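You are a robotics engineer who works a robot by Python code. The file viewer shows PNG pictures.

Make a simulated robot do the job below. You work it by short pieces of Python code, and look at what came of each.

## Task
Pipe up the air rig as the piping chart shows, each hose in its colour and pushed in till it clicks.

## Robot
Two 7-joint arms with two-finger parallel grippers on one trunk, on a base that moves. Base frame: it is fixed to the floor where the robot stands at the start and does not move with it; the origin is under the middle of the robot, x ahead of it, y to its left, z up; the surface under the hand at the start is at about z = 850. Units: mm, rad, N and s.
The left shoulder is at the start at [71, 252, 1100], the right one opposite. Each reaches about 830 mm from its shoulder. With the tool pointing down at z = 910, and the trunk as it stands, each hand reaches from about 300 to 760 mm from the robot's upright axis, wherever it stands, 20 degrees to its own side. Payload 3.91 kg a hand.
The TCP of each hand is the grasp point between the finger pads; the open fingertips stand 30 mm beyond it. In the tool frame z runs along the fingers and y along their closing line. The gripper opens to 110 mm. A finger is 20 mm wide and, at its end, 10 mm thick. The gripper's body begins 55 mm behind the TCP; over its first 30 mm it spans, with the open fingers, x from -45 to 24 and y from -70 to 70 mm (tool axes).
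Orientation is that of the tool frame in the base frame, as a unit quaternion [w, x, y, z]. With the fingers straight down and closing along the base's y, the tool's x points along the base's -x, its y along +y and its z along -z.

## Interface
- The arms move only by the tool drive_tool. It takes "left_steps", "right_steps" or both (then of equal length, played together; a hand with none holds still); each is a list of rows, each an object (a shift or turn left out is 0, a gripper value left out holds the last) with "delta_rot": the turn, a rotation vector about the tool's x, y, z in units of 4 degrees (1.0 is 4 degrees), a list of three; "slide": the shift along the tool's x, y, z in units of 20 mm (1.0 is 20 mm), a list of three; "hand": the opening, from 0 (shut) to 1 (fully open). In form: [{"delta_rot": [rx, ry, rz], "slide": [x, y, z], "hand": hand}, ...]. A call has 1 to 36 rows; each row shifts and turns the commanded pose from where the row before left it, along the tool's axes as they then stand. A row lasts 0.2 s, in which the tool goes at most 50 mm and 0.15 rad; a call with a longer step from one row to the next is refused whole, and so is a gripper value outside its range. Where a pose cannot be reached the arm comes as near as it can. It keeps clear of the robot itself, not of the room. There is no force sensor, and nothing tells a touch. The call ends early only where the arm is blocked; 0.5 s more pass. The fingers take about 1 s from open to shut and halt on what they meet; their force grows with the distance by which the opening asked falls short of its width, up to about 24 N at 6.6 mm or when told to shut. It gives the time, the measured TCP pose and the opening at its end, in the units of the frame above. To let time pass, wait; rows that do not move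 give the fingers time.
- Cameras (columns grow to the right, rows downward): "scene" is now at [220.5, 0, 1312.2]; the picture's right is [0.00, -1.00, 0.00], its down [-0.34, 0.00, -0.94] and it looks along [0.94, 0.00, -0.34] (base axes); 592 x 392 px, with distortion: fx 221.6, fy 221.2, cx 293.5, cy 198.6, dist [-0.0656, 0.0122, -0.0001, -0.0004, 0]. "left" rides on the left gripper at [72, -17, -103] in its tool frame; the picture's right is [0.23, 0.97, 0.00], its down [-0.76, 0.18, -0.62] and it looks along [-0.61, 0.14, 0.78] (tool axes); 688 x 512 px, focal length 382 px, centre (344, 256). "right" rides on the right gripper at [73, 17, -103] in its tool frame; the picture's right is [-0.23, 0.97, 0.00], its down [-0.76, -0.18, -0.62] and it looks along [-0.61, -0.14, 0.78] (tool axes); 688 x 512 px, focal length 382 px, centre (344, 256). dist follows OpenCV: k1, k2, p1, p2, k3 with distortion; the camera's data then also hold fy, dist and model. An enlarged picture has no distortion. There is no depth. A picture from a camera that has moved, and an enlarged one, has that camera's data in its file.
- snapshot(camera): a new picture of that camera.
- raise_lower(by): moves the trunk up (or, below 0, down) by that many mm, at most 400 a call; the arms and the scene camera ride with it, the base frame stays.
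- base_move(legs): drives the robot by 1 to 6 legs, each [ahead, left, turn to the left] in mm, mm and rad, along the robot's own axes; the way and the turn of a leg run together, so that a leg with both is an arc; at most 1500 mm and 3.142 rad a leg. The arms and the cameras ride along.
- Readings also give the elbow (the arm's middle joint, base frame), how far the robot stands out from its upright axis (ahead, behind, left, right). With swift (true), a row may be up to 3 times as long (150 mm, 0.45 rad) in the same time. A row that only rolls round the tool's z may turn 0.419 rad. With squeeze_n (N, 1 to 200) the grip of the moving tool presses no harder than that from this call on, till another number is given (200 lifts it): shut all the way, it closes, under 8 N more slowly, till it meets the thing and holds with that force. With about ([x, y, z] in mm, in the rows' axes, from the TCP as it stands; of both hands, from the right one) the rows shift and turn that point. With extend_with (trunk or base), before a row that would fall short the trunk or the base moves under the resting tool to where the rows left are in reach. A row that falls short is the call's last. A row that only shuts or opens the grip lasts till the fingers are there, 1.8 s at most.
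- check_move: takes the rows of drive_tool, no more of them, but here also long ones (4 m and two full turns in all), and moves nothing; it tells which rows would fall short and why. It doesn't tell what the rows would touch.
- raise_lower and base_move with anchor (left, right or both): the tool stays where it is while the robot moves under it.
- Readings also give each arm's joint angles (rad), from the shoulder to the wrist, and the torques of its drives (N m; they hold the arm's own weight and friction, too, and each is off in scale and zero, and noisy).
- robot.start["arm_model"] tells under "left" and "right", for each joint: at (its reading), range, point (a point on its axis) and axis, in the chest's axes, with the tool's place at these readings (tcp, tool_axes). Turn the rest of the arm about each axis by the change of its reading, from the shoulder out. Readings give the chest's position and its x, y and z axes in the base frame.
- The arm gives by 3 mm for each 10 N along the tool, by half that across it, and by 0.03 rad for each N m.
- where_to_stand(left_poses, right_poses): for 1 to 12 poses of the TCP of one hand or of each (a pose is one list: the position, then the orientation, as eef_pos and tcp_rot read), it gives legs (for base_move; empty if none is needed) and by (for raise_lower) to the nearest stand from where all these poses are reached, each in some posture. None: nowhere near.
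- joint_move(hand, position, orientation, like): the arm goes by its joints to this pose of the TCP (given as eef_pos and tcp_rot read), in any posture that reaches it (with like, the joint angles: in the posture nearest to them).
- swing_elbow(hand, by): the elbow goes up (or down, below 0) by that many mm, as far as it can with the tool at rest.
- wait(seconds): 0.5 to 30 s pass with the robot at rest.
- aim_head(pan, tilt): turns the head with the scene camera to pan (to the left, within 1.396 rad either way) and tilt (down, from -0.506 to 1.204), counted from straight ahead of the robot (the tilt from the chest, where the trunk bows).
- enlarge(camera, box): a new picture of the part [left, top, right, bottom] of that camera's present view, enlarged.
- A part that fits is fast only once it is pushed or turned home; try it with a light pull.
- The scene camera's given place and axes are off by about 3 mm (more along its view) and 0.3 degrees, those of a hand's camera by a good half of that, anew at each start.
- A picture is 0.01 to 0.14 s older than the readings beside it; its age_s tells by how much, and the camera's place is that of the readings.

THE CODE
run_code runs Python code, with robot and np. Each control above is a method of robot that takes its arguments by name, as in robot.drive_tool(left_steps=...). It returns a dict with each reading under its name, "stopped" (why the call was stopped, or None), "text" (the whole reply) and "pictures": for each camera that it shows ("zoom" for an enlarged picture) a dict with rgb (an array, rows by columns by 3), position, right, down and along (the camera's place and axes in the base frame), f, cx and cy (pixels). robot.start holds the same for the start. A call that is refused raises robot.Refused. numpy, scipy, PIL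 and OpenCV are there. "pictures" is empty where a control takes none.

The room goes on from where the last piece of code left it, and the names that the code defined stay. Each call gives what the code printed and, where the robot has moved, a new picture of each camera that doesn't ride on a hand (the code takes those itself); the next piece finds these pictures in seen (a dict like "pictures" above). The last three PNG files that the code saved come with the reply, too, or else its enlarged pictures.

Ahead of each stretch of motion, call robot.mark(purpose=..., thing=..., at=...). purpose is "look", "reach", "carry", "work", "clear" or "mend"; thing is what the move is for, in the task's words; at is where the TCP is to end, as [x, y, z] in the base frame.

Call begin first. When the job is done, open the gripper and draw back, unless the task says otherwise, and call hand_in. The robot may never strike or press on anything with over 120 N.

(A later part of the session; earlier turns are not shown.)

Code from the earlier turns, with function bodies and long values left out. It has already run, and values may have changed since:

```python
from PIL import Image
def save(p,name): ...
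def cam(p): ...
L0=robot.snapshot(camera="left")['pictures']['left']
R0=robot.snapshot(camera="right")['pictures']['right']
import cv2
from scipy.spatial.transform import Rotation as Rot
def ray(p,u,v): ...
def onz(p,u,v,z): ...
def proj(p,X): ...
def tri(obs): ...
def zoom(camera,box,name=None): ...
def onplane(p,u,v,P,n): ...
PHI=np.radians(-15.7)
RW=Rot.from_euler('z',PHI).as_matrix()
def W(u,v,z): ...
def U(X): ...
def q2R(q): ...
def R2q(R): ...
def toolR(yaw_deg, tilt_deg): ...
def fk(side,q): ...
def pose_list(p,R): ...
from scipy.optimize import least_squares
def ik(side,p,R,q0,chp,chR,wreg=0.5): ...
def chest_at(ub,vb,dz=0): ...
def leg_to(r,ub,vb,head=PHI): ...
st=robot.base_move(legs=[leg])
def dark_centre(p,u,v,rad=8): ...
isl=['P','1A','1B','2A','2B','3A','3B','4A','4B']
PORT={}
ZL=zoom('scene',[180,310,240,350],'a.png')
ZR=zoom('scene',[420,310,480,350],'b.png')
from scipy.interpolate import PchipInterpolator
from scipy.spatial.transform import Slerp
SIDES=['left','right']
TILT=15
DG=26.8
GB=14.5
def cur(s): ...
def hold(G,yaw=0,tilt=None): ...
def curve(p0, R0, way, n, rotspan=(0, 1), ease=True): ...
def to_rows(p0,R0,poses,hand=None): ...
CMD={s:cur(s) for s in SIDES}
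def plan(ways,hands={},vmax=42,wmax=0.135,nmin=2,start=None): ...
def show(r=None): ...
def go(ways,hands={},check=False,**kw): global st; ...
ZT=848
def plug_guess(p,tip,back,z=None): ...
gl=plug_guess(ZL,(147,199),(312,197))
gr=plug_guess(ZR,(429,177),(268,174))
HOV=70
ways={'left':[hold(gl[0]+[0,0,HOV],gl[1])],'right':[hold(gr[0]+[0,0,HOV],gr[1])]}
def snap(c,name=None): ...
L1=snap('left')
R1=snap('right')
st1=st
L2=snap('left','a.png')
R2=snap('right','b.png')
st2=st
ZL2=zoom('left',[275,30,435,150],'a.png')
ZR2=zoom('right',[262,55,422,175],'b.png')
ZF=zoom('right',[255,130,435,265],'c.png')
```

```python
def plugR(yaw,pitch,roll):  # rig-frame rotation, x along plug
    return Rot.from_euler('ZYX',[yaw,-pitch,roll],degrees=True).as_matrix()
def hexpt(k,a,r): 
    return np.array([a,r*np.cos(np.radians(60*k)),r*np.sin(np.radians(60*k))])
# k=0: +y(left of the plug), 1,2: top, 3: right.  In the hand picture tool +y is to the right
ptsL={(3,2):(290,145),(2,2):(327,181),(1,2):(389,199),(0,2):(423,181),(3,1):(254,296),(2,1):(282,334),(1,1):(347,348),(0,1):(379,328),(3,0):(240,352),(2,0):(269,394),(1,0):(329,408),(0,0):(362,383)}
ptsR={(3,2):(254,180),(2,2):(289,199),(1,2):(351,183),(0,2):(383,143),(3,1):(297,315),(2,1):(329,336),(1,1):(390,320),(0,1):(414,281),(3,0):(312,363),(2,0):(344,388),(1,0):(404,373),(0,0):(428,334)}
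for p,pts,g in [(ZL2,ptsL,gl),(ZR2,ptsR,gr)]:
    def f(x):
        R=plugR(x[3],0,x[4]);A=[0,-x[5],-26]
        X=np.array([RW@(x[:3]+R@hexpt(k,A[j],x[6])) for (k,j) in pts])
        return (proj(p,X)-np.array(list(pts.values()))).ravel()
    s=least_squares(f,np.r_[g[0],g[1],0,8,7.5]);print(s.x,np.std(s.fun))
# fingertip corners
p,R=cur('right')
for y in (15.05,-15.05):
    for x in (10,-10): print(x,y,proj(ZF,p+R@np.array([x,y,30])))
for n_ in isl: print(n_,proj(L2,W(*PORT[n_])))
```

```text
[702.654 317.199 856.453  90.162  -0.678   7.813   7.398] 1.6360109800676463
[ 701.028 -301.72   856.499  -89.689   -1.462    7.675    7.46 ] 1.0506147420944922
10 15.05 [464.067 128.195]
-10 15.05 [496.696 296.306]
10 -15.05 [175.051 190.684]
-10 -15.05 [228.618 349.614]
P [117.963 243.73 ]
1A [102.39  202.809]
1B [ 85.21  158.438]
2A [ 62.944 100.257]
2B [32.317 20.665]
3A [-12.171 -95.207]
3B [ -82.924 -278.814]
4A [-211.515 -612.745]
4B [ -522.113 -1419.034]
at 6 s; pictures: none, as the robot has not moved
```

```python
from scipy.ndimage import map_coordinates, gaussian_filter
ZT=850;RV=7.45;AS=[0,-7.8,-26,-32];RS=[RV,RV,RV,4.2]
def plug_edges(camloc,taper=True):
    # visible edges of the hex body in the plug's frame, seen from camloc
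    V=np.array([[hexpt(k,a,r) for k in range(6)] for a,r in zip(AS,RS)])
    vis=np.zeros((3,6),bool)
    for j in range(3):
        for k in range(6):
            a,b,c=V[j,k],V[j,(k+1)%6],V[j+1,k];n=np.cross(b-a,c-a);cen=(a+b)/2
            if n[1:]@cen[1:]<0:n=-n
            d=camloc-cen;vis[j,k]=n@d/np.linalg.norm(n)/np.linalg.norm(d)>0.03
    E=[]
    for k in range(6):
        if vis[0,k] or camloc[0]>0: E.append((V[0,k],V[0,(k+1)%6],2.))
        if vis[0,k]: E.append((V[1,k],V[1,(k+1)%6],2.))
        if vis[1,k] or vis[2,k]: E.append((V[2,k],V[2,(k+1)%6],1.))
        for j in range(3 if taper else 2):
            if vis[j,k] or vis[j,k-1]: E.append((V[j,k],V[j+1,k],[1.5,1,.5][j]))
    return E
def green_mask(rgb,grow=5):
    f=cv2.GaussianBlur(rgb,(0,0),1.5).astype(float)+1
    m=(f[...,1]>1.28*f[...,0])&(f[...,1]>1.12*f[...,2])
    m=cv2.morphologyEx(m.astype(np.uint8),cv2.MORPH_OPEN,np.ones((5,5),np.uint8))
    return cv2.dilate(m,np.ones((2*grow+1,2*grow+1),np.uint8))>0
def fit_plug(p,pose_of,x0,sig,ks=(16,10,6,4,3,3),name=None,step=0.7):
    # pose_of(x)->(origin,R) in base frame; sig: prior widths
    x0=np.array(x0,float);x=x0.copy();sig=np.array(sig,float)
    im=np.sqrt(p['rgb'].astype(float)+6);H,Wd=im.shape[:2];gm=green_mask(p['rgb'])
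    for k in ks:
        sm=np.stack([gaussian_filter(im[...,c],max(1.0,k/6)) for c in range(3)],-1)
        o,R=pose_of(x);E=plug_edges(R.T@(np.array(p['position'])-o))
        X=[];D=[];Wt=[]
        for a,b,w in E:
            m=max(3,int(np.linalg.norm(b-a)/step))
            for t in np.linspace(.15,.85,m): X.append(a+t*(b-a));D.append((b-a)/np.linalg.norm(b-a));Wt.append(w)
        X=np.array(X);D=np.array(D);Wt=np.array(Wt)
        uv=proj(p,o+X@R.T);t=proj(p,o+(X+.2*D)@R.T)-uv;t/=np.linalg.norm(t,axis=1)[:,None];n=np.c_[-t[:,1],t[:,0]]
        off=np.arange(-k-1,k+1.01,.5)
        prof=0
        for dt in (-2,0,2):
            S=uv[:,None]+off[None,:,None]*n[:,None]+dt*t[:,None]
            prof=prof+np.stack([map_coordinates(sm[...,c],[S[...,1],S[...,0]],order=1,mode='nearest') for c in range(3)],-1)/3
        g=np.linalg.norm(prof[:,4:]-prof[:,:-4],axis=2);oo=off[2:-2]
        i=np.argmax(g*np.exp(-0.5*(oo/(k*.9))**2),1);gb=g[np.arange(len(i)),i];tg=uv+oo[i][:,None]*n
        ui=np.clip(tg.round().astype(int),0,[Wd-1,H-1])
        ok=(~gm[ui[:,1],ui[:,0]])&(uv[:,0]>3)&(uv[:,0]<Wd-4)&(uv[:,1]>3)&(uv[:,1]<H-4)
        w=np.sqrt(Wt*np.clip(gb/0.8,0,1))*ok
        def f(x):
            o,R=pose_of(x);return np.r_[w*((proj(p,o+X@R.T)-tg)*n).sum(1),(x-x0)/sig*2]
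        s=least_squares(f,x,loss='soft_l1',f_scale=max(1,k/5));x=s.x
    res=np.abs(s.fun[:len(w)][w>.5]/w[w>.5])
    if name: draw_plug(p,*pose_of(x),name)
    return x,round(float(np.mean(res<1.5)),2),int((w>.5).sum())
def draw_plug(p,o,R,name=None,im=None,extra=[]):
    im=p['rgb'].copy() if im is None else im
    for a,b,w in plug_edges(R.T@(np.array(p['position'])-o)):
        A,B=proj(p,np.array([o+R@a,o+R@b]));cv2.line(im,tuple((A*16).astype(int)),tuple((B*16).astype(int)),(255,0,255),1,cv2.LINE_AA,4)
    for a,r in ((8.5,3),(10,1.8)):
        c=proj(p,np.array([o+R@np.array([a,r*np.cos(t),r*np.sin(t)]) for t in np.linspace(0,2*np.pi,30)]))
        cv2.polylines(im,[(c*16).astype(np.int32)],True,(0,255,255),1,cv2.LINE_AA,4)
    if name: Image.fromarray(im).save(name)
    return im
table_pose=lambda x:(W(*x[:3]),RW@plugR(x[3],x[4],x[5]))
for p,g,nm in [(ZL2,[702,317,856.5,90,0,0],'a.png'),(ZR2,[700.5,-301,856.5,-90,0,0],'b.png')]:
    print(fit_plug(p,table_pose,g,[5,5,5,5,2,3],name=nm))
print([U(onz(ZL2,*uv,852)).round(1) for uv in [(122,20),(122,150),(100,280),(78,360),(70,440)]])
```

```text
(array([702.868, 316.644, 857.081,  90.315,  -0.862,  -2.977]), 0.79, 266)
(array([ 701.441, -299.963,  858.544,  -89.225,   -1.186,    0.656]), 0.89, 274)
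[array([729.9, 285.8, 852. ]), array([727.8, 299.2, 852. ]), array([728. , 315.3, 852. ]), array([729.1, 326.6, 852. ]), array([728.6, 338.5, 852. ])]
at 6 s; pictures: a.png, b.png
```

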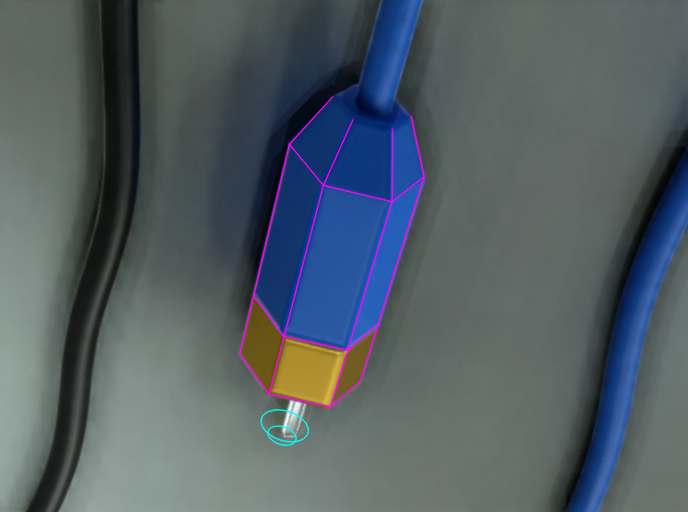

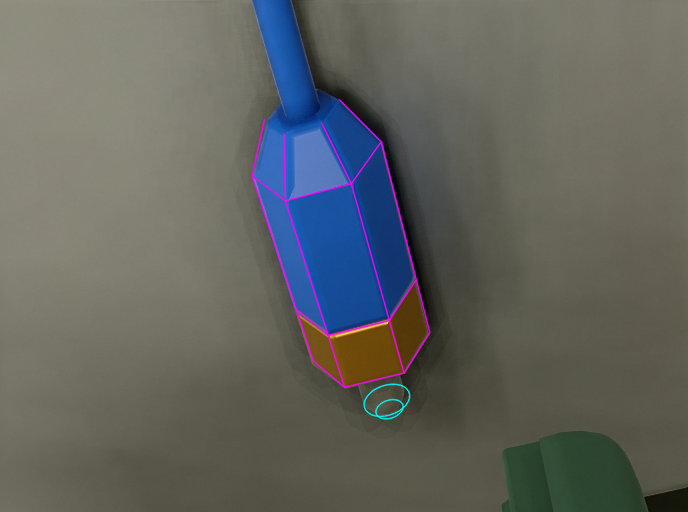

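```python
def sync():
    for s in SIDES: CMD[s]=cur(s)
def grip_of(x,z=856.7): 
    return np.array([x[0]-GB*np.cos(np.radians(x[3])),x[1]-GB*np.sin(np.radians(x[3])),z])
xl=fit_plug(ZL2,table_pose,[702,317,856.5,90,0,0],[5,5,.05,5,.1,.5])[0];xr=fit_plug(ZR2,table_pose,[700.5,-301,856.5,-90,0,0],[5,5,.05,5,.1,.5])[0]
print(xl,xr)
sync()
go({'left':[hold(grip_of(xl,857.5),xl[3])],'right':[hold(grip_of(xr,857.5),xr[3])]},{'left':0.2,'right':0.2},vmax=22)
st3=st
HB=[265,95,425,215]
ZL3=zoom('left',[255,110,435,245],'a.png');ZR3=zoom('right',[255,110,435,245],'b.png')
print(fit_plug(ZL3,table_pose,xl,[5,5,5,5,1,2]));print(fit_plug(ZR3,table_pose,xr,[5,5,5,5,1,2]))
```

```text
[702.799 317.171 856.499  90.192  -0.027  -2.631] [ 701.231 -301.582  856.512  -89.017   -0.013    0.501]
left G [701.8 303.5 856.6] err [-1.01  0.75 -0.89] [ 0.25  0.12 -0.07] w 21.9 q [ 2.24  0.44 -1.91  1.41  1.59 -1.54  2.52]
right G [ 701.2 -286.1  856.8] err [ 0.27  0.86 -0.69] [ 0.18 -0.09 -0.51] w 22.1 q [ 2.22  0.83 -1.88  1.45 -1.67  1.52 -0.95]
t 7.6 stopped None
(array([702.526, 312.09 , 859.804,  92.941,  -4.134, -17.031]), 0.63, 242)
(array([ 702.266, -292.136,  867.625,  -89.524,   -1.538,   14.565]), 0.51, 245)
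at 8 s; pictures: scene, a.png, b.png
```

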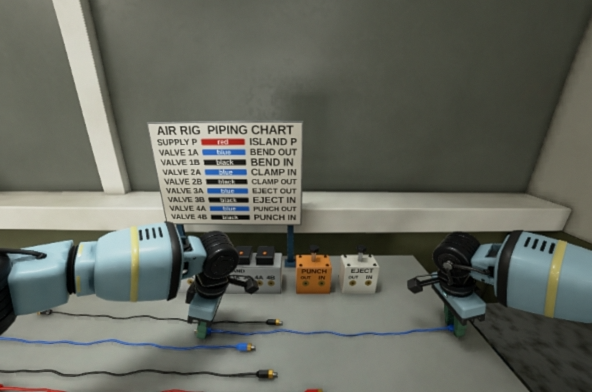

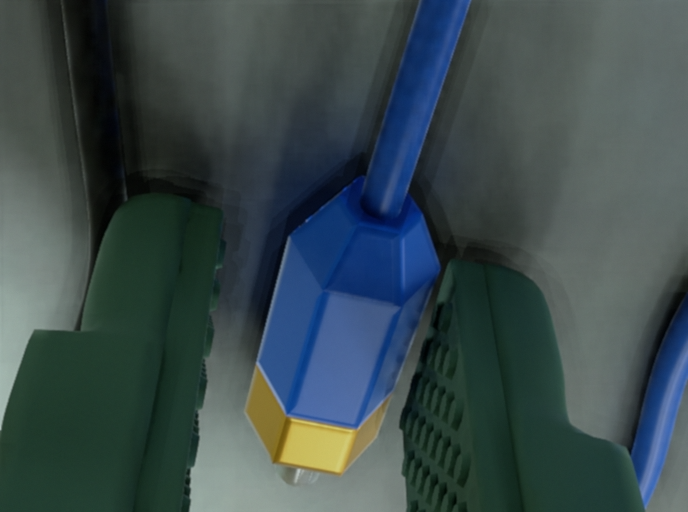

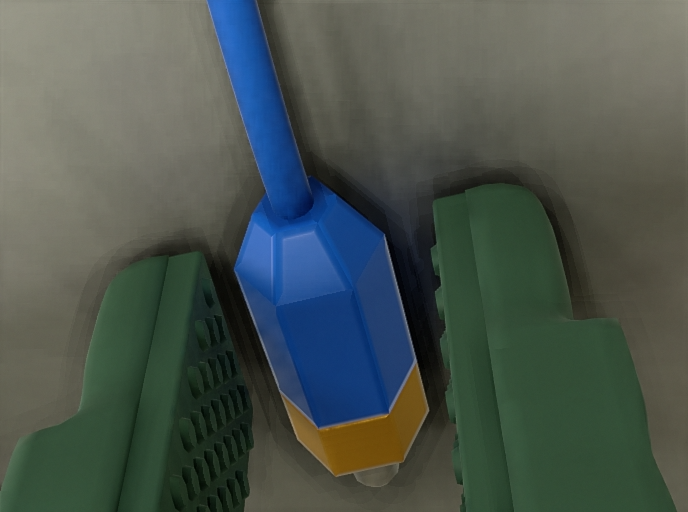

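```python
ptsL3={(3,2):(288,238),(2,2):(325,291),(1,2):(400,306),(0,2):(440,272),(3,1):(256,363),(2,1):(286,416),(1,1):(357,430),(0,1):(391,397),(3,0):(245,411),(2,0):(275,463),(1,0):(343,475),(0,0):(377,439)}
ptsR3={(3,2):(235,269),(2,2):(277,307),(1,2):(353,289),(0,2):(385,236),(3,1):(280,391),(2,1):(316,429),(1,1):(388,414),(0,1):(416,362),(3,0):(297,437),(2,0):(333,477),(1,0):(401,461),(0,0):(429,410)}
for views,g in [([(ZL2,ptsL),(ZL3,ptsL3)],xl),([(ZR2,ptsR),(ZR3,ptsR3)],xr)]:
    def f(x):
        R=plugR(x[3],x[8],x[4]);A=[0,-x[5],-x[7]];out=[]
        for p,pts in views:
            X=np.array([RW@(x[:3]+R@hexpt(k,A[j],x[6])) for (k,j) in pts])
            out.append((proj(p,X)-np.array(list(pts.values()))).ravel())
        return np.concatenate(out)
    s=least_squares(f,np.r_[g[:4],0,8,7.5,26,0]);print(s.x,np.std(s.fun))
print(cam(ZL3),cam(ZR3))
for s_,Z in [('left',ZL3),('right',ZR3)]:
    p,R=cur(s_);print(R.T@(Z['position']-p))
    for y in (12,-12): print(y,proj(Z,p+R@np.array([10,y,30])))
```

```text
[701.663 315.733 858.398  89.979   0.001   7.446   7.358  25.137   1.406] 7.2027245308801024
[ 700.789 -295.139  865.519  -89.853   -1.266    7.349    7.062   24.497   -0.01 ] 6.782532070020733
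{'position': array([744.6,  -3.5, 963.3]), 'right': array([-0.997,  0.051, -0.059]), 'down': array([-0.017,  0.598,  0.801]), 'along': array([ 0.076,  0.8  , -0.595]), 'f': 1446.8, 'cx': 340.2, 'cy': 553.7, 'age_s': 0.109, 'rgb': (512, 688, 3)} {'position': array([ 639.1, -369.3,  966.6]), 'right': array([ 0.883, -0.466,  0.063]), 'down': array([-0.324, -0.506,  0.8  ]), 'along': array([-0.341, -0.726, -0.597]), 'f': 1446.8, 'cx': 340.2, 'cy': 553.7, 'age_s': 0.109, 'rgb': (512, 688, 3)}
[  73.675  -15.53  -103.866]
12 [463.099 259.846]
-12 [230.974 209.824]
[  71.916   14.988 -105.798]
12 [446.423 176.002]
-12 [214.548 226.468]
at 8 s; pictures: none, as the robot has not moved
```

```python
rr=robot.enlarge(camera='left',box=[255,110,435,245]);print({k:v for k,v in rr.items() if k!='pictures'})
ZL4=rr['pictures']['zoom'];ZR4=zoom('right',[255,110,435,245]);print(cam(ZL4),cam(ZR4))
st=robot.wait(seconds=0.5);show()
for s_,Z in [('left',ZL4),('right',ZR4)]:
    p,R=cur(s_);print(R.T@(Z['position']-p),R.T@Z['along'],R.T@Z['right'])
for s_,Z,r_ in [('left',L2,st2),('right',R2,st2),('left',ZL2,st2),('right',ZR2,st2),('left',L1,st1),('right',R1,st1),('left',L0,robot.start),('right',R0,robot.start)]:
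    p,R=np.array(r_[s_+'_eef_pos']),q2R(r_[s_+'_tcp_rot']);print(s_,R.T@(Z['position']-p),R.T@Z['along'],R.T@Z['right'])
draw_plug(ZL4,*table_pose(xl),'a.png');draw_plug(ZR4,*table_pose(xr),'b.png');
```

```text
{'stopped': None, 'text': '3.79 times; it has an f, cx and cy of its own', '3.79 times; it has an f, cx and cy of its own': ''}
{'position': array([744.6,  -3.5, 963.3]), 'right': array([-0.997,  0.051, -0.059]), 'down': array([-0.017,  0.598,  0.801]), 'along': array([ 0.076,  0.8  , -0.595]), 'f': 1446.8, 'cx': 340.2, 'cy': 553.7, 'age_s': 0.109, 'rgb': (512, 688, 3)} {'position': array([ 639.1, -369.3,  966.6]), 'right': array([ 0.883, -0.466,  0.063]), 'down': array([-0.324, -0.506,  0.8  ]), 'along': array([-0.341, -0.726, -0.597]), 'f': 1446.8, 'cx': 340.2, 'cy': 553.7, 'age_s': 0.109, 'rgb': (512, 688, 3)}
left G [701.7 303.6 856.5] err [-1.14  0.82 -0.99] [0.17 0.01 0.01] w 21.9 q [ 2.24  0.44 -1.9   1.41  1.59 -1.54  2.52]
right G [ 702.3 -286.5  859.8] err [1.3  0.52 2.31] [ 0.18 -0.09 -0.51] w 22.1 q [ 2.22  0.83 -1.88  1.45 -1.67  1.52 -0.95]
t 8.2 stopped None
[  73.885  -15.663 -103.859] [-0.608  0.141  0.782] [0.226 0.974 0.   ]
[  73.015   13.957 -102.987] [-0.611 -0.139  0.779] [-0.226  0.974 -0.004]
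left [  72.912  -17.512 -102.288] [-0.609  0.141  0.781] [0.228 0.974 0.002]
right [  73.663   17.246 -104.617] [-0.606 -0.142  0.783] [-0.228  0.974 -0.   ]
left [  72.912  -17.512 -102.288] [-0.609  0.141  0.781] [0.228 0.974 0.002]
right [  73.663   17.246 -104.617] [-0.606 -0.142  0.783] [-0.228  0.974 -0.   ]
left [  71.548  -16.799 -102.386] [-0.607  0.145  0.781] [ 0.229  0.973 -0.002]
right [  73.042   18.715 -102.4  ] [-0.607 -0.143  0.781] [-0.229  0.973  0.   ]
left [  73.563  -18.753 -102.963] [-0.607  0.144  0.782] [ 0.23   0.973 -0.001]
right [  73.7   16.8 -103.5] [-0.607 -0.143  0.782] [-0.229  0.974  0.   ]
at 8 s; pictures: scene, a.png, b.png
```

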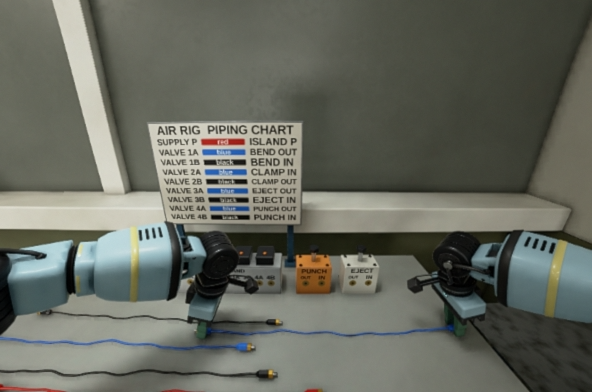

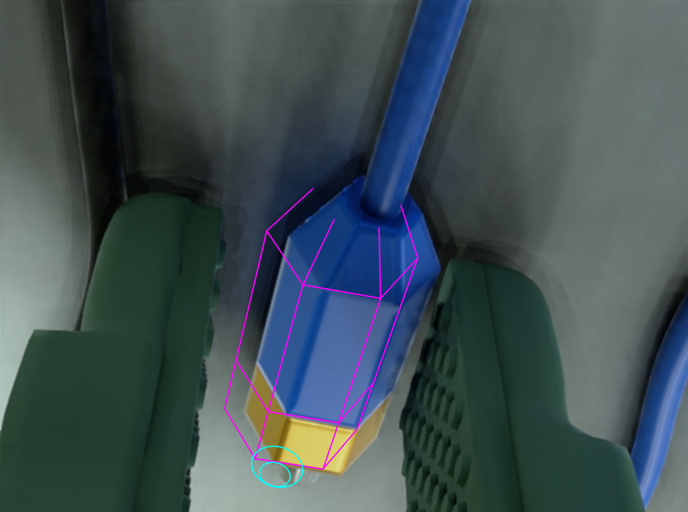

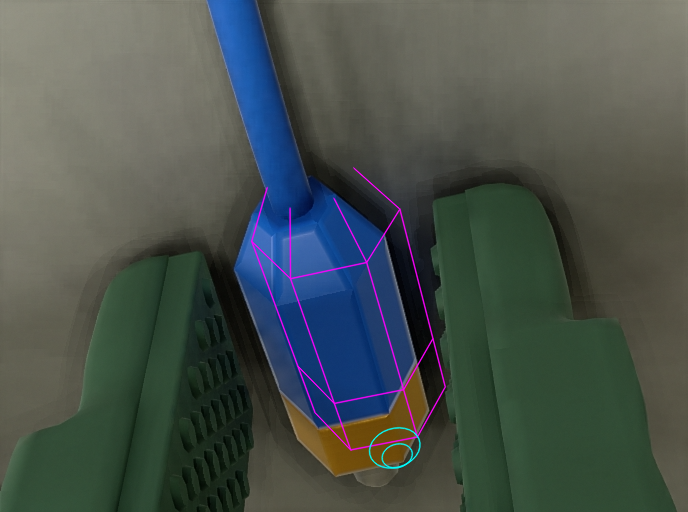

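```python
def camaxes(sg):
    al=np.array([-0.607,sg*0.1425,0.782]);al/=np.linalg.norm(al);ri=np.array([sg*0.2285,0.9735,0]);ri-=al*(ri@al);ri/=np.linalg.norm(ri)
    return np.c_[ri,np.cross(al,ri),al]
EXT={'left':[np.array([72.5,-17,-103.]),camaxes(1)],'right':[np.array([72.5,17,-103.]),camaxes(-1)]}
def repose(p,s,pose=None):
    P_,R=pose or CMD[s];q=dict(p);q['given']=p.get('given',(p['position'],p['right'],p['down'],p['along']))
    A=R@EXT[s][1];q['position']=P_+R@EXT[s][0];q['right'],q['down'],q['along']=A[:,0],A[:,1],A[:,2];q['pose']=(P_.copy(),R.copy());return q
def rd(r,s): return np.array(r[s+'_eef_pos'],float),q2R(r[s+'_tcp_rot'])
for s_,views,g in [('left',[(repose(ZL2,'left',rd(st2,'left')),ptsL),(repose(ZL3,'left'),ptsL3)],xl),('right',[(repose(ZR2,'right',rd(st2,'right')),ptsR),(repose(ZR3,'right'),ptsR3)],xr)]:
    def f(x):
        R=plugR(x[3],x[8],x[4]);A=[0,-x[5],-x[7]];out=[]
        for p,pts in views:
            X=np.array([RW@(x[:3]+R@hexpt(k,A[j],x[6])) for (k,j) in pts])
            out.append((proj(p,X)-np.array(list(pts.values()))).ravel())
        return np.concatenate(out)
    s=least_squares(f,np.r_[g[:4],0,8,7.5,26,0]);print(s.x,np.std(s.fun))
    for p,pts in views:
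        def f1(x):
            R=plugR(x[3],x[5],x[4]);A=[0,-7.8,-26]
            X=np.array([RW@(x[:3]+R@hexpt(k,A[j],7.45)) for (k,j) in pts])
            return (proj(p,X)-np.array(list(pts.values()))).ravel()
        s=least_squares(f1,np.r_[g[:4],0,0]);print('   ',s.x,np.std(s.fun))
I4=(np.zeros(3),np.eye(3))
for s_,Z,w in [('left',ZL3,21.9),('right',ZR3,22.1),('right',ZF,30.0)]:
    for y in (w/2+1,-w/2-1): print(s_,y,proj(repose(Z,s_,I4),np.array([10,y,30])))
for s_,b,nm in [('left',[290,150,410,240],'a.png'),('right',[280,150,400,240],'b.png')]:
    globals()['F_'+s_]=zoom(s_,b,nm)
```

```text
[702.526 315.47  859.416  90.153   0.032   7.409   7.328  25.016   1.266] 3.9586074513786755
    [701.569 318.229 855.377  90.091  -0.65    1.317] 1.4795595794894723
    [702.46  318.917 856.268  90.317   0.549   0.028] 1.7109362802989623
[ 700.461 -302.631  856.545  -89.643   -1.378    7.67     7.482   25.616    0.628] 1.8304153084158095
    [ 700.576 -303.799  855.123  -89.667   -1.486    0.619] 1.0535240143071978
    [ 700.268 -302.349  856.678  -89.833   -1.417   -0.64 ] 0.8278667173157171
left 11.95 [477.884 254.861]
left -11.95 [245.173 204.415]
right 12.05 [436.224 204.199]
right -12.05 [201.565 255.067]
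right 16.0 [475.767 119.827]
right -16.0 [164.153 187.377]
at 8 s; pictures: a.png, b.png
```

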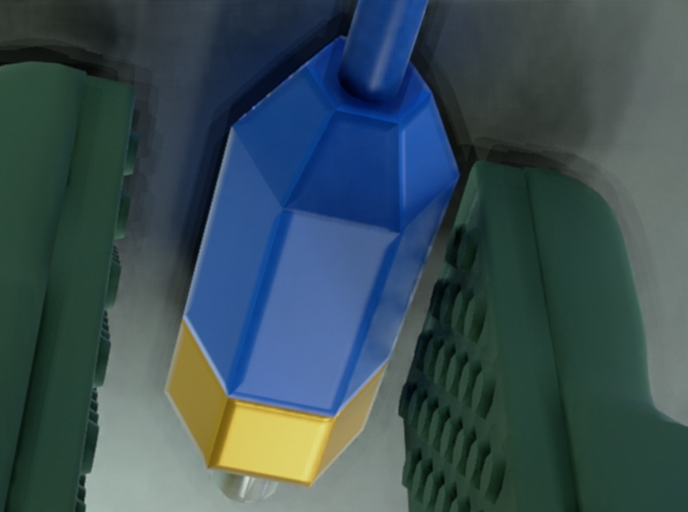

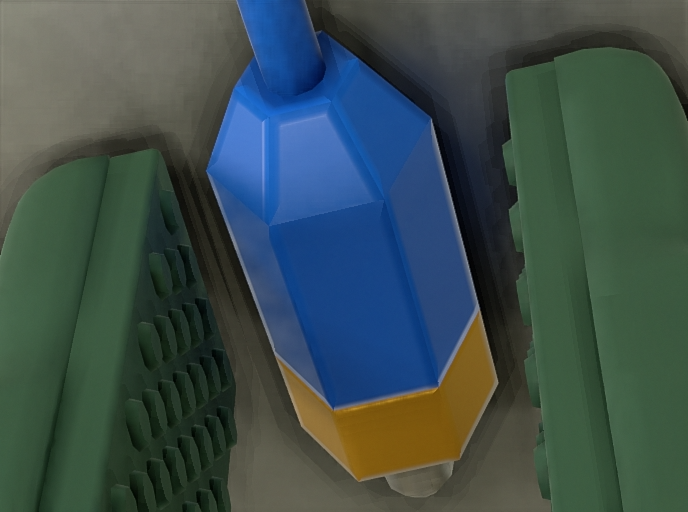

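```python
def crop(p,u,v,h=20,k=8):
    im=p['rgb'][v-h:v+h,u-h:u+h];im=cv2.resize(im,None,fx=k,fy=k,interpolation=cv2.INTER_CUBIC)
    return (255*(im/255.)**0.6).astype(np.uint8)
cs=[(L0,190,137),(L0,481,203),(R0,200,200),(R0,492,137)]
Image.fromarray(np.vstack([np.hstack([crop(*c) for c in cs[:2]]),np.hstack([crop(*c) for c in cs[2:]])])).save('a.png')
for s_,Z in [('left',L0),('right',R0)]:
    for y in (-56,56): print(s_,y,proj(repose(Z,s_,I4),np.array([10,y,30])),proj(repose(Z,s_,I4),np.array([-10,y,30])))
```

```text
left -56 [197.816 137.642] [198.024 186.425]
left 56 [486.214 200.159] [465.116 239.595]
right -56 [201.786 200.159] [222.884 239.595]
right 56 [490.184 137.642] [489.976 186.425]
at 8 s; pictures: a.png
```

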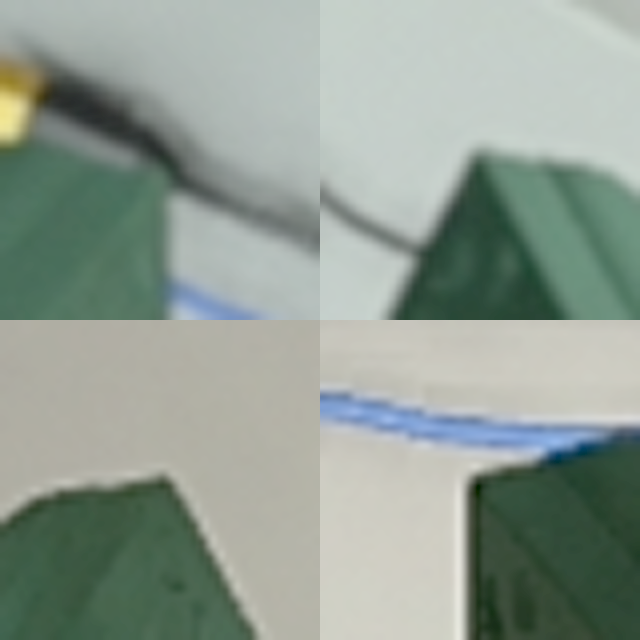

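```python
EXT['left'][0]=np.array([72.5,-17,-103.])+EXT['left'][1]@[2.35,-0.4,0.4]
EXT['right'][0]=np.array([72.5,17,-103.])+EXT['right'][1]@[0.15,0.37,0.4]
def hz(s,box,name=None): return repose(zoom(s,box,name),s)
HBOX={'left':[280,140,420,245],'right':[272,140,412,245]}
xs={}
for s_,g in [('left',[700.1,318.9,855.6,90,0,0]),('right',[700.1,-302.3,856.7,-90,0,0])]:
    x,q_,n_=fit_plug(hz(s_,HBOX[s_]),table_pose,g,[5,5,5,5,1,2]);print(s_,x,q_,n_);xs[s_]=x
ways={s:[hold(grip_of(xs[s],z),xs[s][3])] for s,z in [('left',856.3),('right',857)]}
rows=plan(ways,nmin=1)
for s in SIDES:
    rows[s+'_steps']+=[{'hand':0.0}];CMD[s]=ways[s][-1]
st=robot.drive_tool(**rows);show()
HL=hz('left',HBOX['left'],'a.png');HR=hz('right',HBOX['right'],'b.png')
```

```text
left [700.464 316.816 856.8    90.966  -0.613  -3.542] 0.75 293
right [ 700.503 -301.154  857.674  -89.543   -1.106   -1.354] 0.89 271
left G [700.9 303.1 856.1] err [ 0.09  0.73 -0.19] [ 0.18 -0.03 -0.44] w 14.0 q [ 2.23  0.44 -1.91  1.42  1.59 -1.54  2.53]
right G [ 702.5 -286.   855.9] err [ 2.01  0.56 -1.09] [ 0.21 -0.32 -0.44] w 13.7 q [ 2.22  0.82 -1.88  1.45 -1.67  1.52 -0.94]
t 8.9 stopped None
at 9 s; pictures: scene, a.png, b.png
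```

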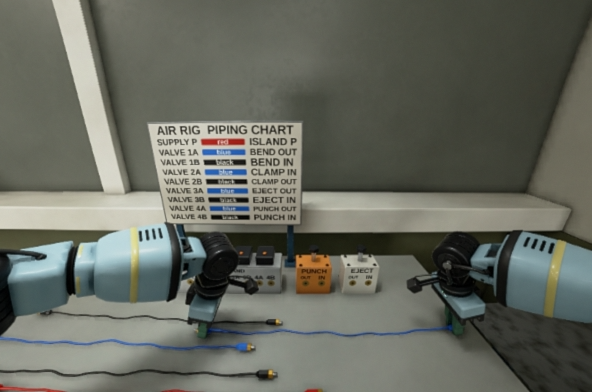

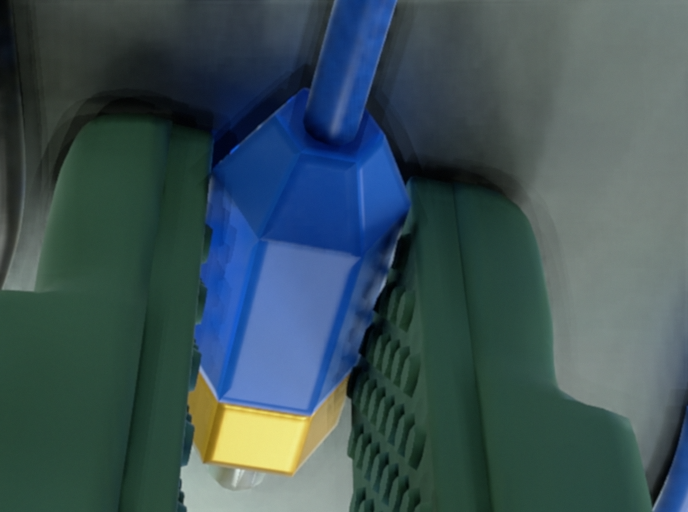

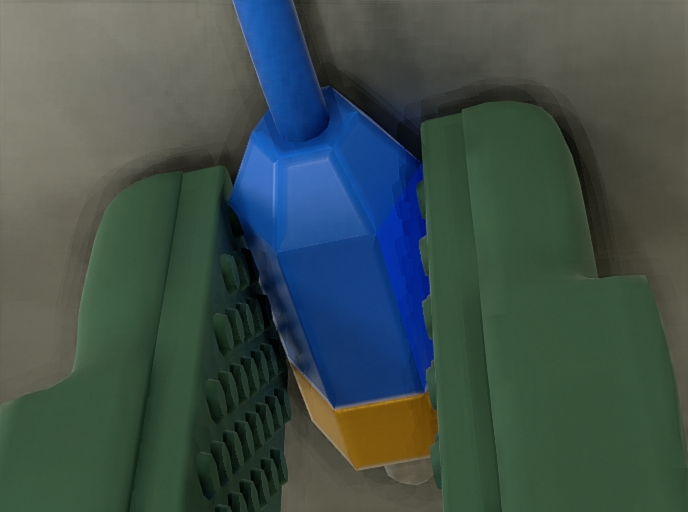

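```python
RG=(RW.T@toolR(0,TILT)).T   # grip frame (x along the plug, z up) in tool axes
def held_pose(pose):
    P_,R=pose;G=P_+R[:,2]*DG
    return lambda x:(G+R@RG@x[:3],R@RG@plugR(x[3],x[4],x[5]))
def edge_score(p,o,R):
    im=np.sqrt(p['rgb'].astype(float)+6);gm=green_mask(p['rgb']);H,Wd=gm.shape
    sm=np.stack([gaussian_filter(im[...,c],1.2) for c in range(3)],-1);tot=0;ws=0
    for a,b,w in plug_edges(R.T@(np.array(p['position'])-o)):
        t=np.linspace(.1,.9,max(3,int(np.linalg.norm(b-a)/.7)));uv=proj(p,o+(a+np.outer(t,b-a))@R.T);d=uv[-1]-uv[0];n=np.array([-d[1],d[0]])/np.linalg.norm(d)
        ui=np.clip(uv.round().astype(int),0,[Wd-1,H-1]);ok=~gm[ui[:,1],ui[:,0]]
        smp=lambda S:np.stack([map_coordinates(sm[...,c],[S[:,1],S[:,0]],order=1,mode='nearest') for c in range(3)],-1)
        g=np.linalg.norm(smp(uv+2*n)-smp(uv-2*n),axis=1);tot+=(w*np.minimum(g,1.2)*ok).sum();ws+=(w*ok).sum()
    return tot/max(ws,1)
def fit_held(p,name=None,x0=None,rolls=(-24,-12,0,12,24),sig=[4,.4,2,1.5,4,10],verbose=False):
    f=held_pose(p['pose']);best=None
    for r_ in (rolls if x0 is None else [x0[5]]):
        g=np.array([GB,0,0,0,0,r_] if x0 is None else x0,float)
        x,q_,n_=fit_plug(p,f,g,sig,ks=(22,14,9,6,4,3,3) if x0 is None else (12,8,6,4,3,3));sc=edge_score(p,*f(x))
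        if verbose: print('   ',x.round(2),q_,n_,round(sc,3))
        if best is None or sc>best[0]: best=(sc,x,q_)
    if name: draw_plug(p,*f(best[1]),name)
    print('held',best[1].round(2),'score',round(best[0],2),best[2]);return best[1]
hl=fit_held(HL,'a.png',verbose=True);hr=fit_held(HR,'b.png',verbose=True)
```

```text
[16.35  0.65 -0.75  1.19  0.29 -4.37] 0.8 226 1.153
    [17.67  0.86 -1.86  1.03  0.58 -3.72] 0.8 229 1.15
    [24.98  1.83 -7.67  0.02  4.43  0.27] 0.63 231 1.054
    [15.    0.36  0.2   1.24 -0.51  1.35] 0.78 220 1.119
    [12.11  1.11  2.64  4.92 -1.59 26.78] 0.65 155 0.75
held [16.35  0.65 -0.75  1.19  0.29 -4.37] score 1.15 0.8
    [14.99  0.19  0.58 -0.13 -1.    1.98] 0.88 197 1.139
    [14.97  0.19  0.6  -0.13 -1.04  2.01] 0.88 197 1.139
    [14.96  0.19  0.6  -0.14 -1.04  2.01] 0.88 197 1.138
    [17.82 -0.31 -1.74  0.09  0.22  2.78] 0.83 208 1.099
    [14.29 -0.25  1.06 -0.03 -2.16 15.86] 0.45 113 0.674
held [14.99  0.19  0.58 -0.13 -1.    1.98] score 1.14 0.88
at 9 s; pictures: a.png, b.png
```

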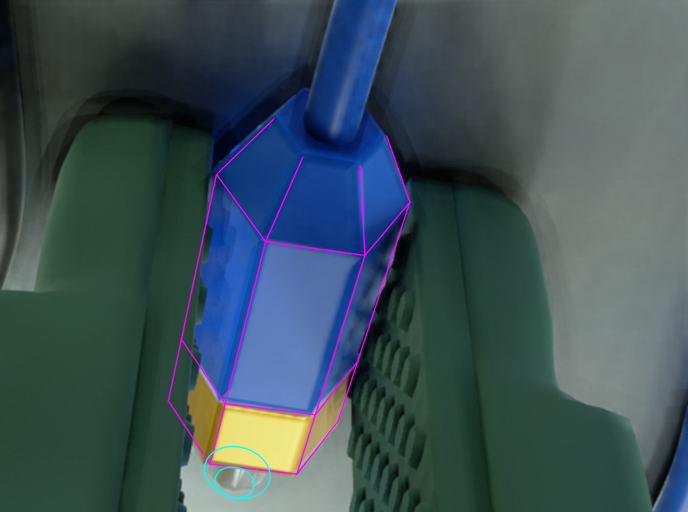

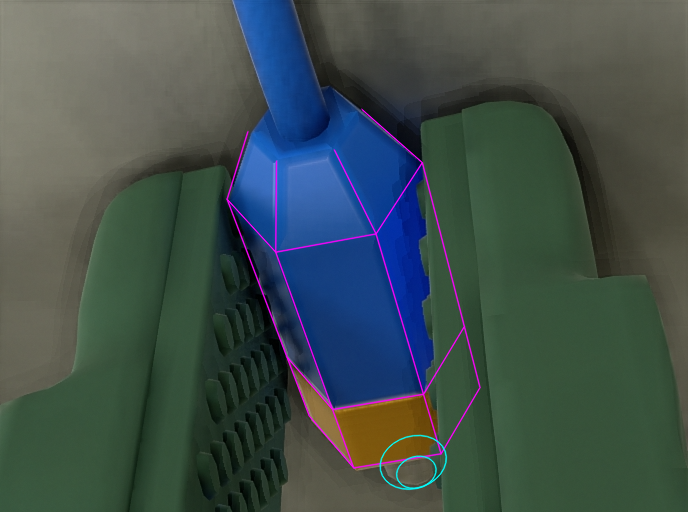

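```python
SZL=zoom('scene',[175,308,235,348],'a.png');SZR=zoom('scene',[425,308,485,348],'b.png')
```

```text
at 9 s; pictures: a.png, b.png
```

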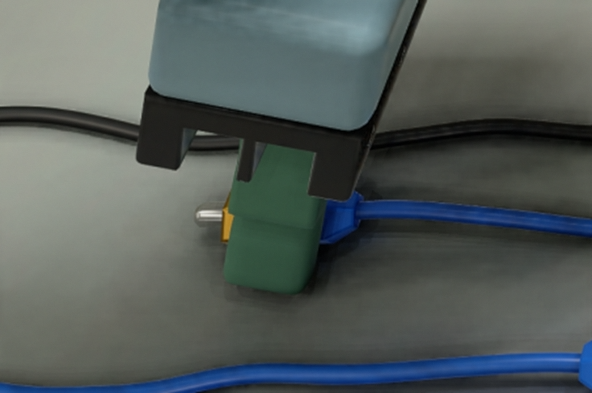

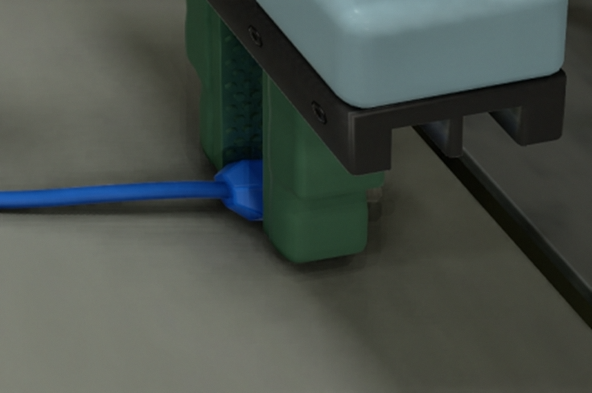

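```python
def Gof(s): p,R=CMD[s];return U(p+R[:,2]*DG)
gl_,gr_=Gof('left'),Gof('right')
ways={'left':[hold(gl_+[0,-6,45],80),hold([690,250,1050],0)],'right':[hold(gr_+[0,10,45],-80),hold([690,-110,1050],0)]}
go(ways,check=True)
robot.mark(purpose="carry",thing="blue hose to VALVE 1A and BEND OUT",at=[float(x) for x in hold([690,250,1050])[0]])
go(ways)
HL2=hz('left',HBOX['left'],'a.png');HR2=hz('right',HBOX['right'],'b.png')
hl2=fit_held(HL2,x0=hl);hr2=fit_held(HR2,x0=hr)
```

```text
16 rows: every row is in reach
left G [ 689.6  251.3 1050. ] err [-0.4   1.31  0.01] [ 0.02 -0.08 -0.18] w 13.9 q [ 2.5   0.56 -1.65  1.63  1.69 -1.56  1.05]
right G [ 690.9 -108.9 1051.7] err [0.77 1.29 1.61] [-0.27 -0.36 -0.35] w 13.7 q [ 2.48  0.7  -1.63  1.67 -1.48  1.59 -2.17]
t 12.6 stopped None
held [14.07  0.25  0.95  1.25 -1.52 -1.94] score 0.96 0.82
held [14.71  0.15  0.87 -0.24 -1.    1.69] score 1.15 0.92
at 13 s; pictures: scene, a.png, b.png
```

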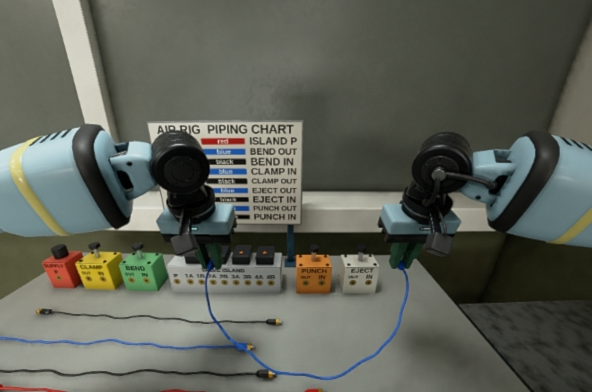

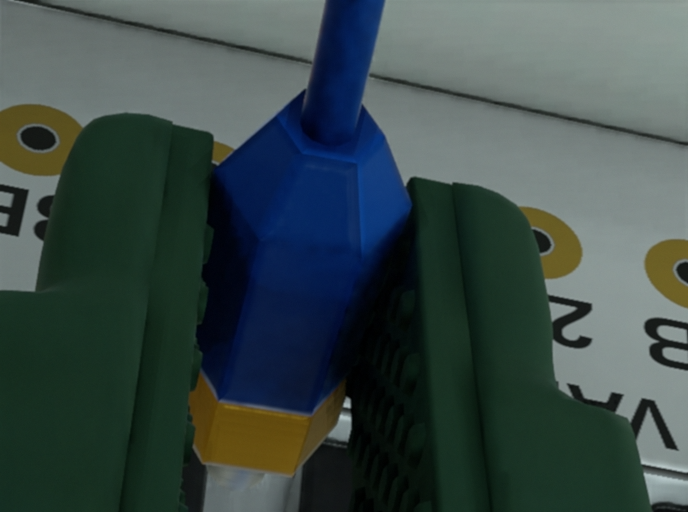

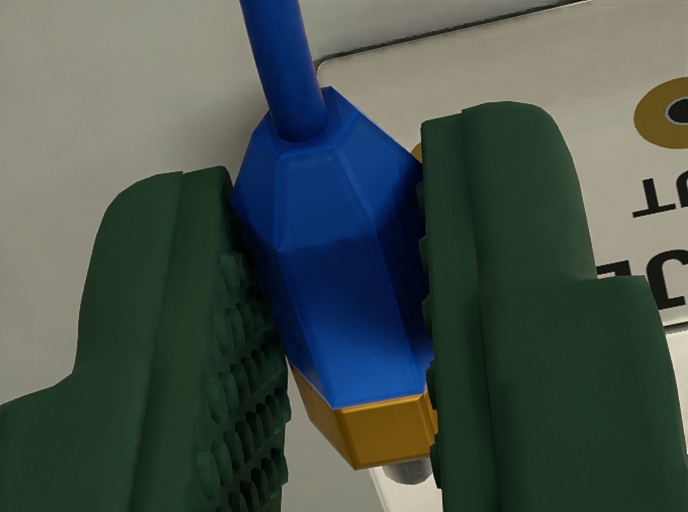

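```python
def meas(s,pic=None):
    # mean of the TCP reading and the pose implied by the hand camera's given place
    p,R=rd(st,s);pic=pic or snap(s);pos,ri,dn,al=pic.get('given',(pic['position'],pic['right'],pic['down'],pic['along']))
    A=np.c_[ri,dn,al];u_,_,vt=np.linalg.svd(A@camaxes(1 if s=='left' else -1).T);R2=u_@vt
    Rm=Rot.from_matrix(np.array([R,R2])).mean().as_matrix()
    return (p+pos-Rm@np.array([72.5,-17 if s=='left' else 17,-103]))/2,Rm
def blend(s,gp=0.3,gr=0.3,pic=None):
    p,R=meas(s,pic);P_,R_=CMD[s];dr=Rot.from_matrix(R@R_.T).as_rotvec()
    CMD[s]=(P_+gp*(p-P_),Rot.from_rotvec(gr*dr).as_matrix()@R_)
    return U(p-P_).round(1),U(np.degrees(dr)).round(2)
def base(leg):
    global st
    st=robot.base_move(legs=[leg]);M={s:meas(s) for s in SIDES}
    th=np.mean([Rot.from_matrix(M[s][1]@CMD[s][1].T).as_rotvec()[2] for s in SIDES])
    a=CMD['left'][0]-CMD['right'][0];b=M['left'][0]-M['right'][0]
    th=(th+np.arctan2(b[1],b[0])-np.arctan2(a[1],a[0]))/2;Rz=Rot.from_euler('z',th).as_matrix()
    t=np.mean([M[s][0]-Rz@CMD[s][0] for s in SIDES],0);t[2]=0
    for s in SIDES: CMD[s]=(Rz@CMD[s][0]+t,Rz@CMD[s][1])
    print('turned',np.degrees(th),'base',U(np.r_[st['robot x, y, heading'][:2],0]),np.degrees(st['robot x, y, heading'][2]-PHI));show()
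for s in SIDES: print(blend(s,.6,.6))
print(U(np.r_[st['robot x, y, heading'][:2],0]),np.degrees(st['robot x, y, heading'][2]-PHI))
robot.mark(purpose="carry",thing="blue hose to VALVE 1A and BEND OUT",at=[float(x) for x in hold([690,600,1050])[0]])
base([0.,350.,0.])
print(st['text'])
save(snap('left'),'a.png');save(snap('right'),'b.png')
```

```text
(array([-0.3,  1.6, -0.3]), array([-0.01, -0.14, -0.23]))
(array([0.5, 1.6, 1.8]), array([-0.26, -0.42, -0.37]))
[119.396  99.625   0.   ] 0.23013953146777166
turned -0.2448050441733334 base [116.441 455.295   0.   ] 0.05825219292852455
left G [ 689.4  606.2 1050.2] err [-0.45  0.92  0.38] [0.03 0.01 0.09] w 13.9 q [ 2.5   0.56 -1.65  1.63  1.69 -1.56  1.05]
right G [ 689.4  245.7 1049.8] err [ 0.37  0.58 -1.39] [-0.06 -0.22 -0.22] w 13.7 q [ 2.48  0.7  -1.63  1.67 -1.48  1.59 -2.17]
t 16.4 stopped None
t: 16.4
left_eef_pos: [821.0, 398.9, 1076.1]
left_tcp_rot: [0.13, 0.138, 0.982, -0.018]
left_gripper_width: 13.9
left_joint angles: [2.496, 0.564, -1.653, 1.628, 1.689, -1.557, 1.054]
left_joint torques: [17.87, -1.09, 8.15, -2.17, -0.27, 0.01, 0.01]
left_elbow: [681.0, 700.8, 1213.4]
right_eef_pos: [723.3, 52.1, 1075.6]
right_tcp_rot: [0.133, 0.141, 0.981, -0.021]
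right_gripper_width: 13.7
right_joint angles: [2.482, 0.7, -1.63, 1.669, -1.48, 1.587, -2.166]
right_joint torques: [15.03, -0.34, 8.26, -1.72, -0.16, -0.03, -0.21]
right_elbow: [426.3, -108.8, 1199.9]
trunk travel left (down, up): [-363.0, 151.0]
robot x, y, heading: [235.3, 406.8, -0.273]
stands out: [594.0, 303.0, 472.0, 513.0]
chest position: [287.5, 392.1, 1107.9]
chest axes: [[0.8348, -0.2356, -0.4977], [0.2719, 0.9623, 0.0006], [0.4788, -0.1358, 0.8674]]
head pan, tilt: [0.0, 0.351]
at 16 s; pictures: scene, a.png, b.png
```

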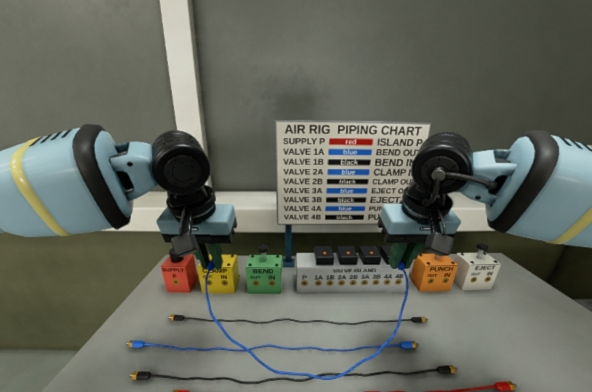

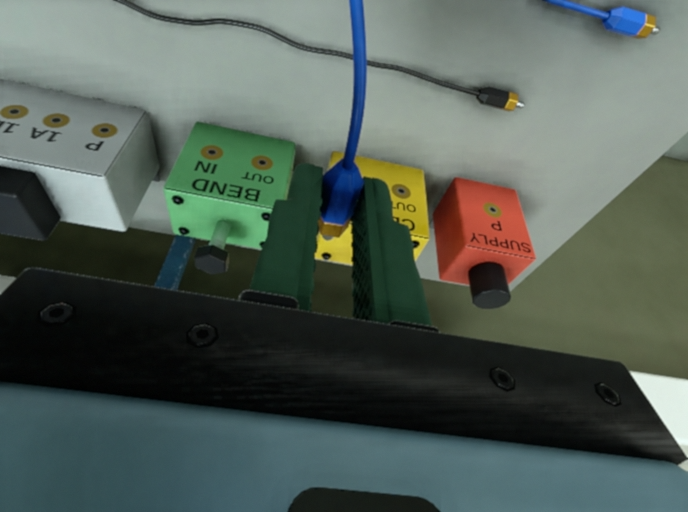

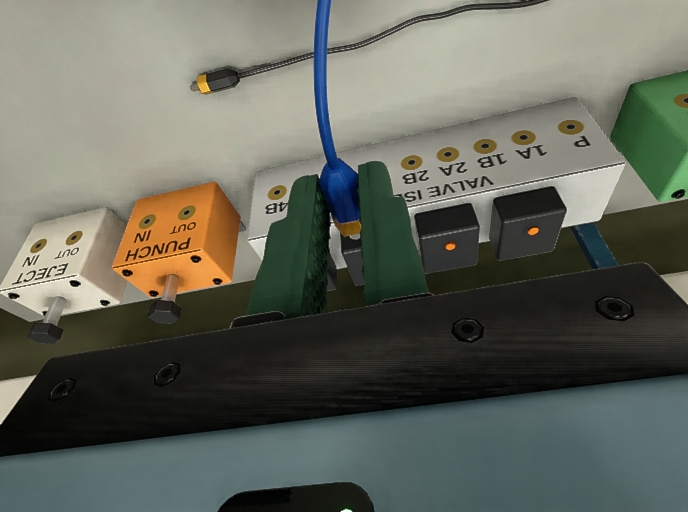

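```python
for k in PORT: PORT[k]=np.array([825.,PORT[k][1],890.])
for i,k in enumerate(['4B','4A','3B','3A','2B','2A','1B','1A']): PORT[k][1]=162+32*i
PORT['P'][1]=424.2
RH,RO=3.3,9.0
def port_edges(p,C,r,k,mode,nt=48):
    # edge points of a circle of radius r round C (rig frame) on the blocks' face
    if '_sm' not in p:
        im=np.sqrt(p['rgb'].astype(float)+6);p['_sm']=np.stack([gaussian_filter(im[...,c],0.9) for c in range(3)],-1);p['_gm']=green_mask(p['rgb'],3)
    sm=p['_sm'];H,Wd=sm.shape[:2];t=np.linspace(0,2*np.pi,nt,endpoint=False);D=np.c_[0*t,np.cos(t),np.sin(t)]
    rs=np.arange(r-k,r+k+1e-6,0.04);X=C+rs[None,:,None]*D[:,None];uv=proj(p,X.reshape(-1,3)@RW.T).reshape(nt,len(rs),2)
    pr=np.stack([map_coordinates(sm[...,c],[uv[...,1],uv[...,0]],order=1,mode='nearest') for c in range(3)],-1)
    d=pr[:,10:]-pr[:,:-10];g=d.mean(2)*1.7 if mode=='hole' else np.linalg.norm(d,axis=2)
    i=np.argmax(g,1);gb=g[np.arange(nt),i];pt=uv[np.arange(nt),i+5]
    ins=(uv[:,:,0].min(1)>2)&(uv[:,:,0].max(1)<Wd-3)&(uv[:,:,1].min(1)>2)&(uv[:,:,1].max(1)<H-3)
    ok=ins&(i>0)&(i<g.shape[1]-1)&(gb>0.5)
    return pt,ok,pr[np.arange(nt),np.maximum(i-3,0)]**2-6
def to_face(p,uv,u0):
    uv=np.atleast_2d(uv);d=np.array(p['along'])+np.outer((uv[:,0]-p['cx'])/p['f'],p['right'])+np.outer((uv[:,1]-p['cy'])/p['f'],p['down'])
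    o=U(p['position']);d=U(d);return o+d*((u0-o[0])/d[:,0])[:,None]
def hole_blobs(p,C,rad=7):
    # dark round blob near the expected place; returns its pixel centre
    t=np.arange(-rad-5,rad+5.01,.1);Y,Z=np.meshgrid(t,t);uv=proj(p,np.c_[np.full(Y.size,C[0]),C[1]+Y.ravel(),C[2]+Z.ravel()]@RW.T)
    g=map_coordinates(p['rgb'].astype(float).max(2),[uv[:,1],uv[:,0]],order=1,cval=0).reshape(Y.shape).astype(np.float32)
    tt=np.arange(-4.9,4.91,.1);r=np.hypot(*np.meshgrid(tt,tt));T=(r>RH).astype(np.float32)
    m=cv2.matchTemplate(np.sqrt(g),cv2.GaussianBlur(T,(0,0),2),cv2.TM_CCOEFF_NORMED);j,i=np.unravel_index(np.argmax(m),m.shape)
    return np.array([C[0],C[1]+t[i+49],C[2]+t[j+49]]),float(m.max())
def circ(Y):
    s=least_squares(lambda x:np.hypot(Y[:,0]-x[0],Y[:,1]-x[1])-x[2],[*Y.mean(0),4],loss='cauchy',f_scale=.1);return s.x,np.mean(np.abs(s.fun)<.15)
ZI=hz('right',[390,90,600,200],'a.png');ZB_=hz('left',[80,90,290,200],'b.png')
for p,ks in [(ZI,['2B','2A','1B','1A','P']),(ZB_,['P','BI','BO'])]:
    for k in ks:
        C,sc=hole_blobs(p,PORT[k]);o=[]
        for r_,k_,m in [(RH,.9,'hole'),(RO,1.5,'out')]:
            pt,ok,_=port_edges(p,C,r_,k_,m);x,q_=circ(to_face(p,pt[ok],825)[:,1:]);o+=[x.round(2),q_.round(2)]
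        print(k,(C-PORT[k]).round(2),round(sc,2),*o)
```

```text
2B [ 0.  -3.7 -3.7] 0.98 [286.24 886.34   3.21] 0.94 [286.12 886.7    9.68] 0.93
2A [ 0.  -3.2 -3.9] 0.98 [318.76 886.13   3.17] 0.98 [318.69 886.48   9.74] 0.96
1B [ 0.  -2.7 -4.1] 0.98 [351.34 885.9    3.22] 0.96 [351.13 886.25   9.71] 0.94
1A [ 0.  -2.  -4.3] 0.98 [383.98 885.68   3.23] 0.98 [383.83 886.     9.67] 0.87
P [ 0.  -1.4 -4.6] 0.98 [422.84 885.42   3.23] 0.96 [422.72 885.76   9.76] 0.92
P [ 0.  -6.6 -2.7] 0.96 [417.65 887.31   3.09] 0.9 [417.91 887.59   9.56] 0.92
BI [ 0.  -6.6 -3.1] 0.95 [507.21 886.96   3.06] 0.92 [507.34 887.29   9.54] 0.92
BO [ 0.  -6.6 -3.2] 0.95 [551.61 886.84   3.05] 0.92 [551.57 887.15   9.57] 0.94
at 16 s; pictures: a.png, b.png
```

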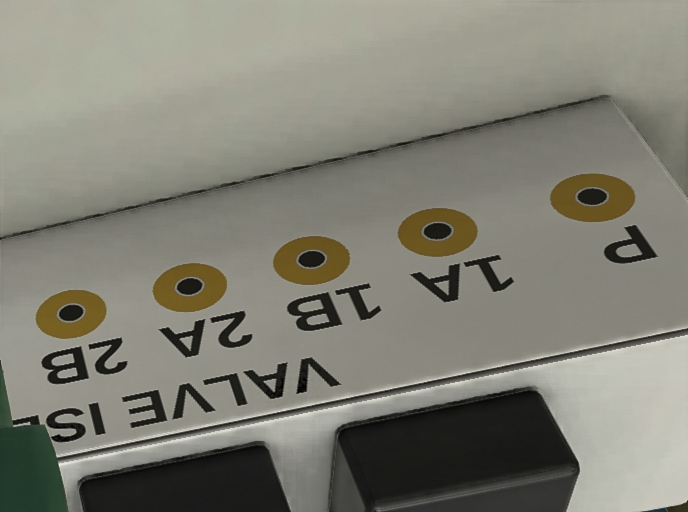

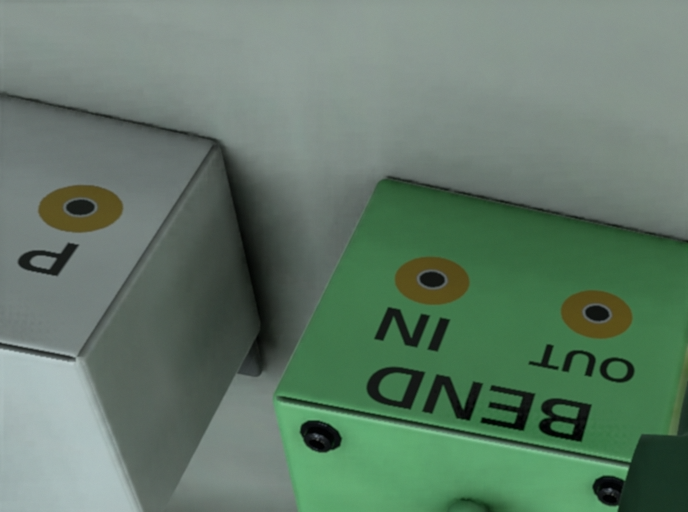

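```python
ZI0,ZB0=ZI,ZB_
ZI1=hz('right',[240,60,620,250]);ZB1=hz('left',[0,80,300,230]);ZB2=hz('left',[370,130,540,250]);ZI2=hz('right',[10,150,310,290])
ways={'left':[hold([760,585,930],0),hold([784,552,889],0)],'right':[hold([760,365,930],0),hold([784,382,889.5],0)]}
go(ways,check=True)
ways={'left':[hold([760,600,900],0)],'right':[hold([760,365,930],0),hold([784,382,889.5],0)]}
go(ways,check=True)
```

```text
7 rows: every row is in reach
7 rows: every row is in reach
at 16 s; pictures: scene, 073_zoom.png, 074_zoom.png, 075_zoom.png
```

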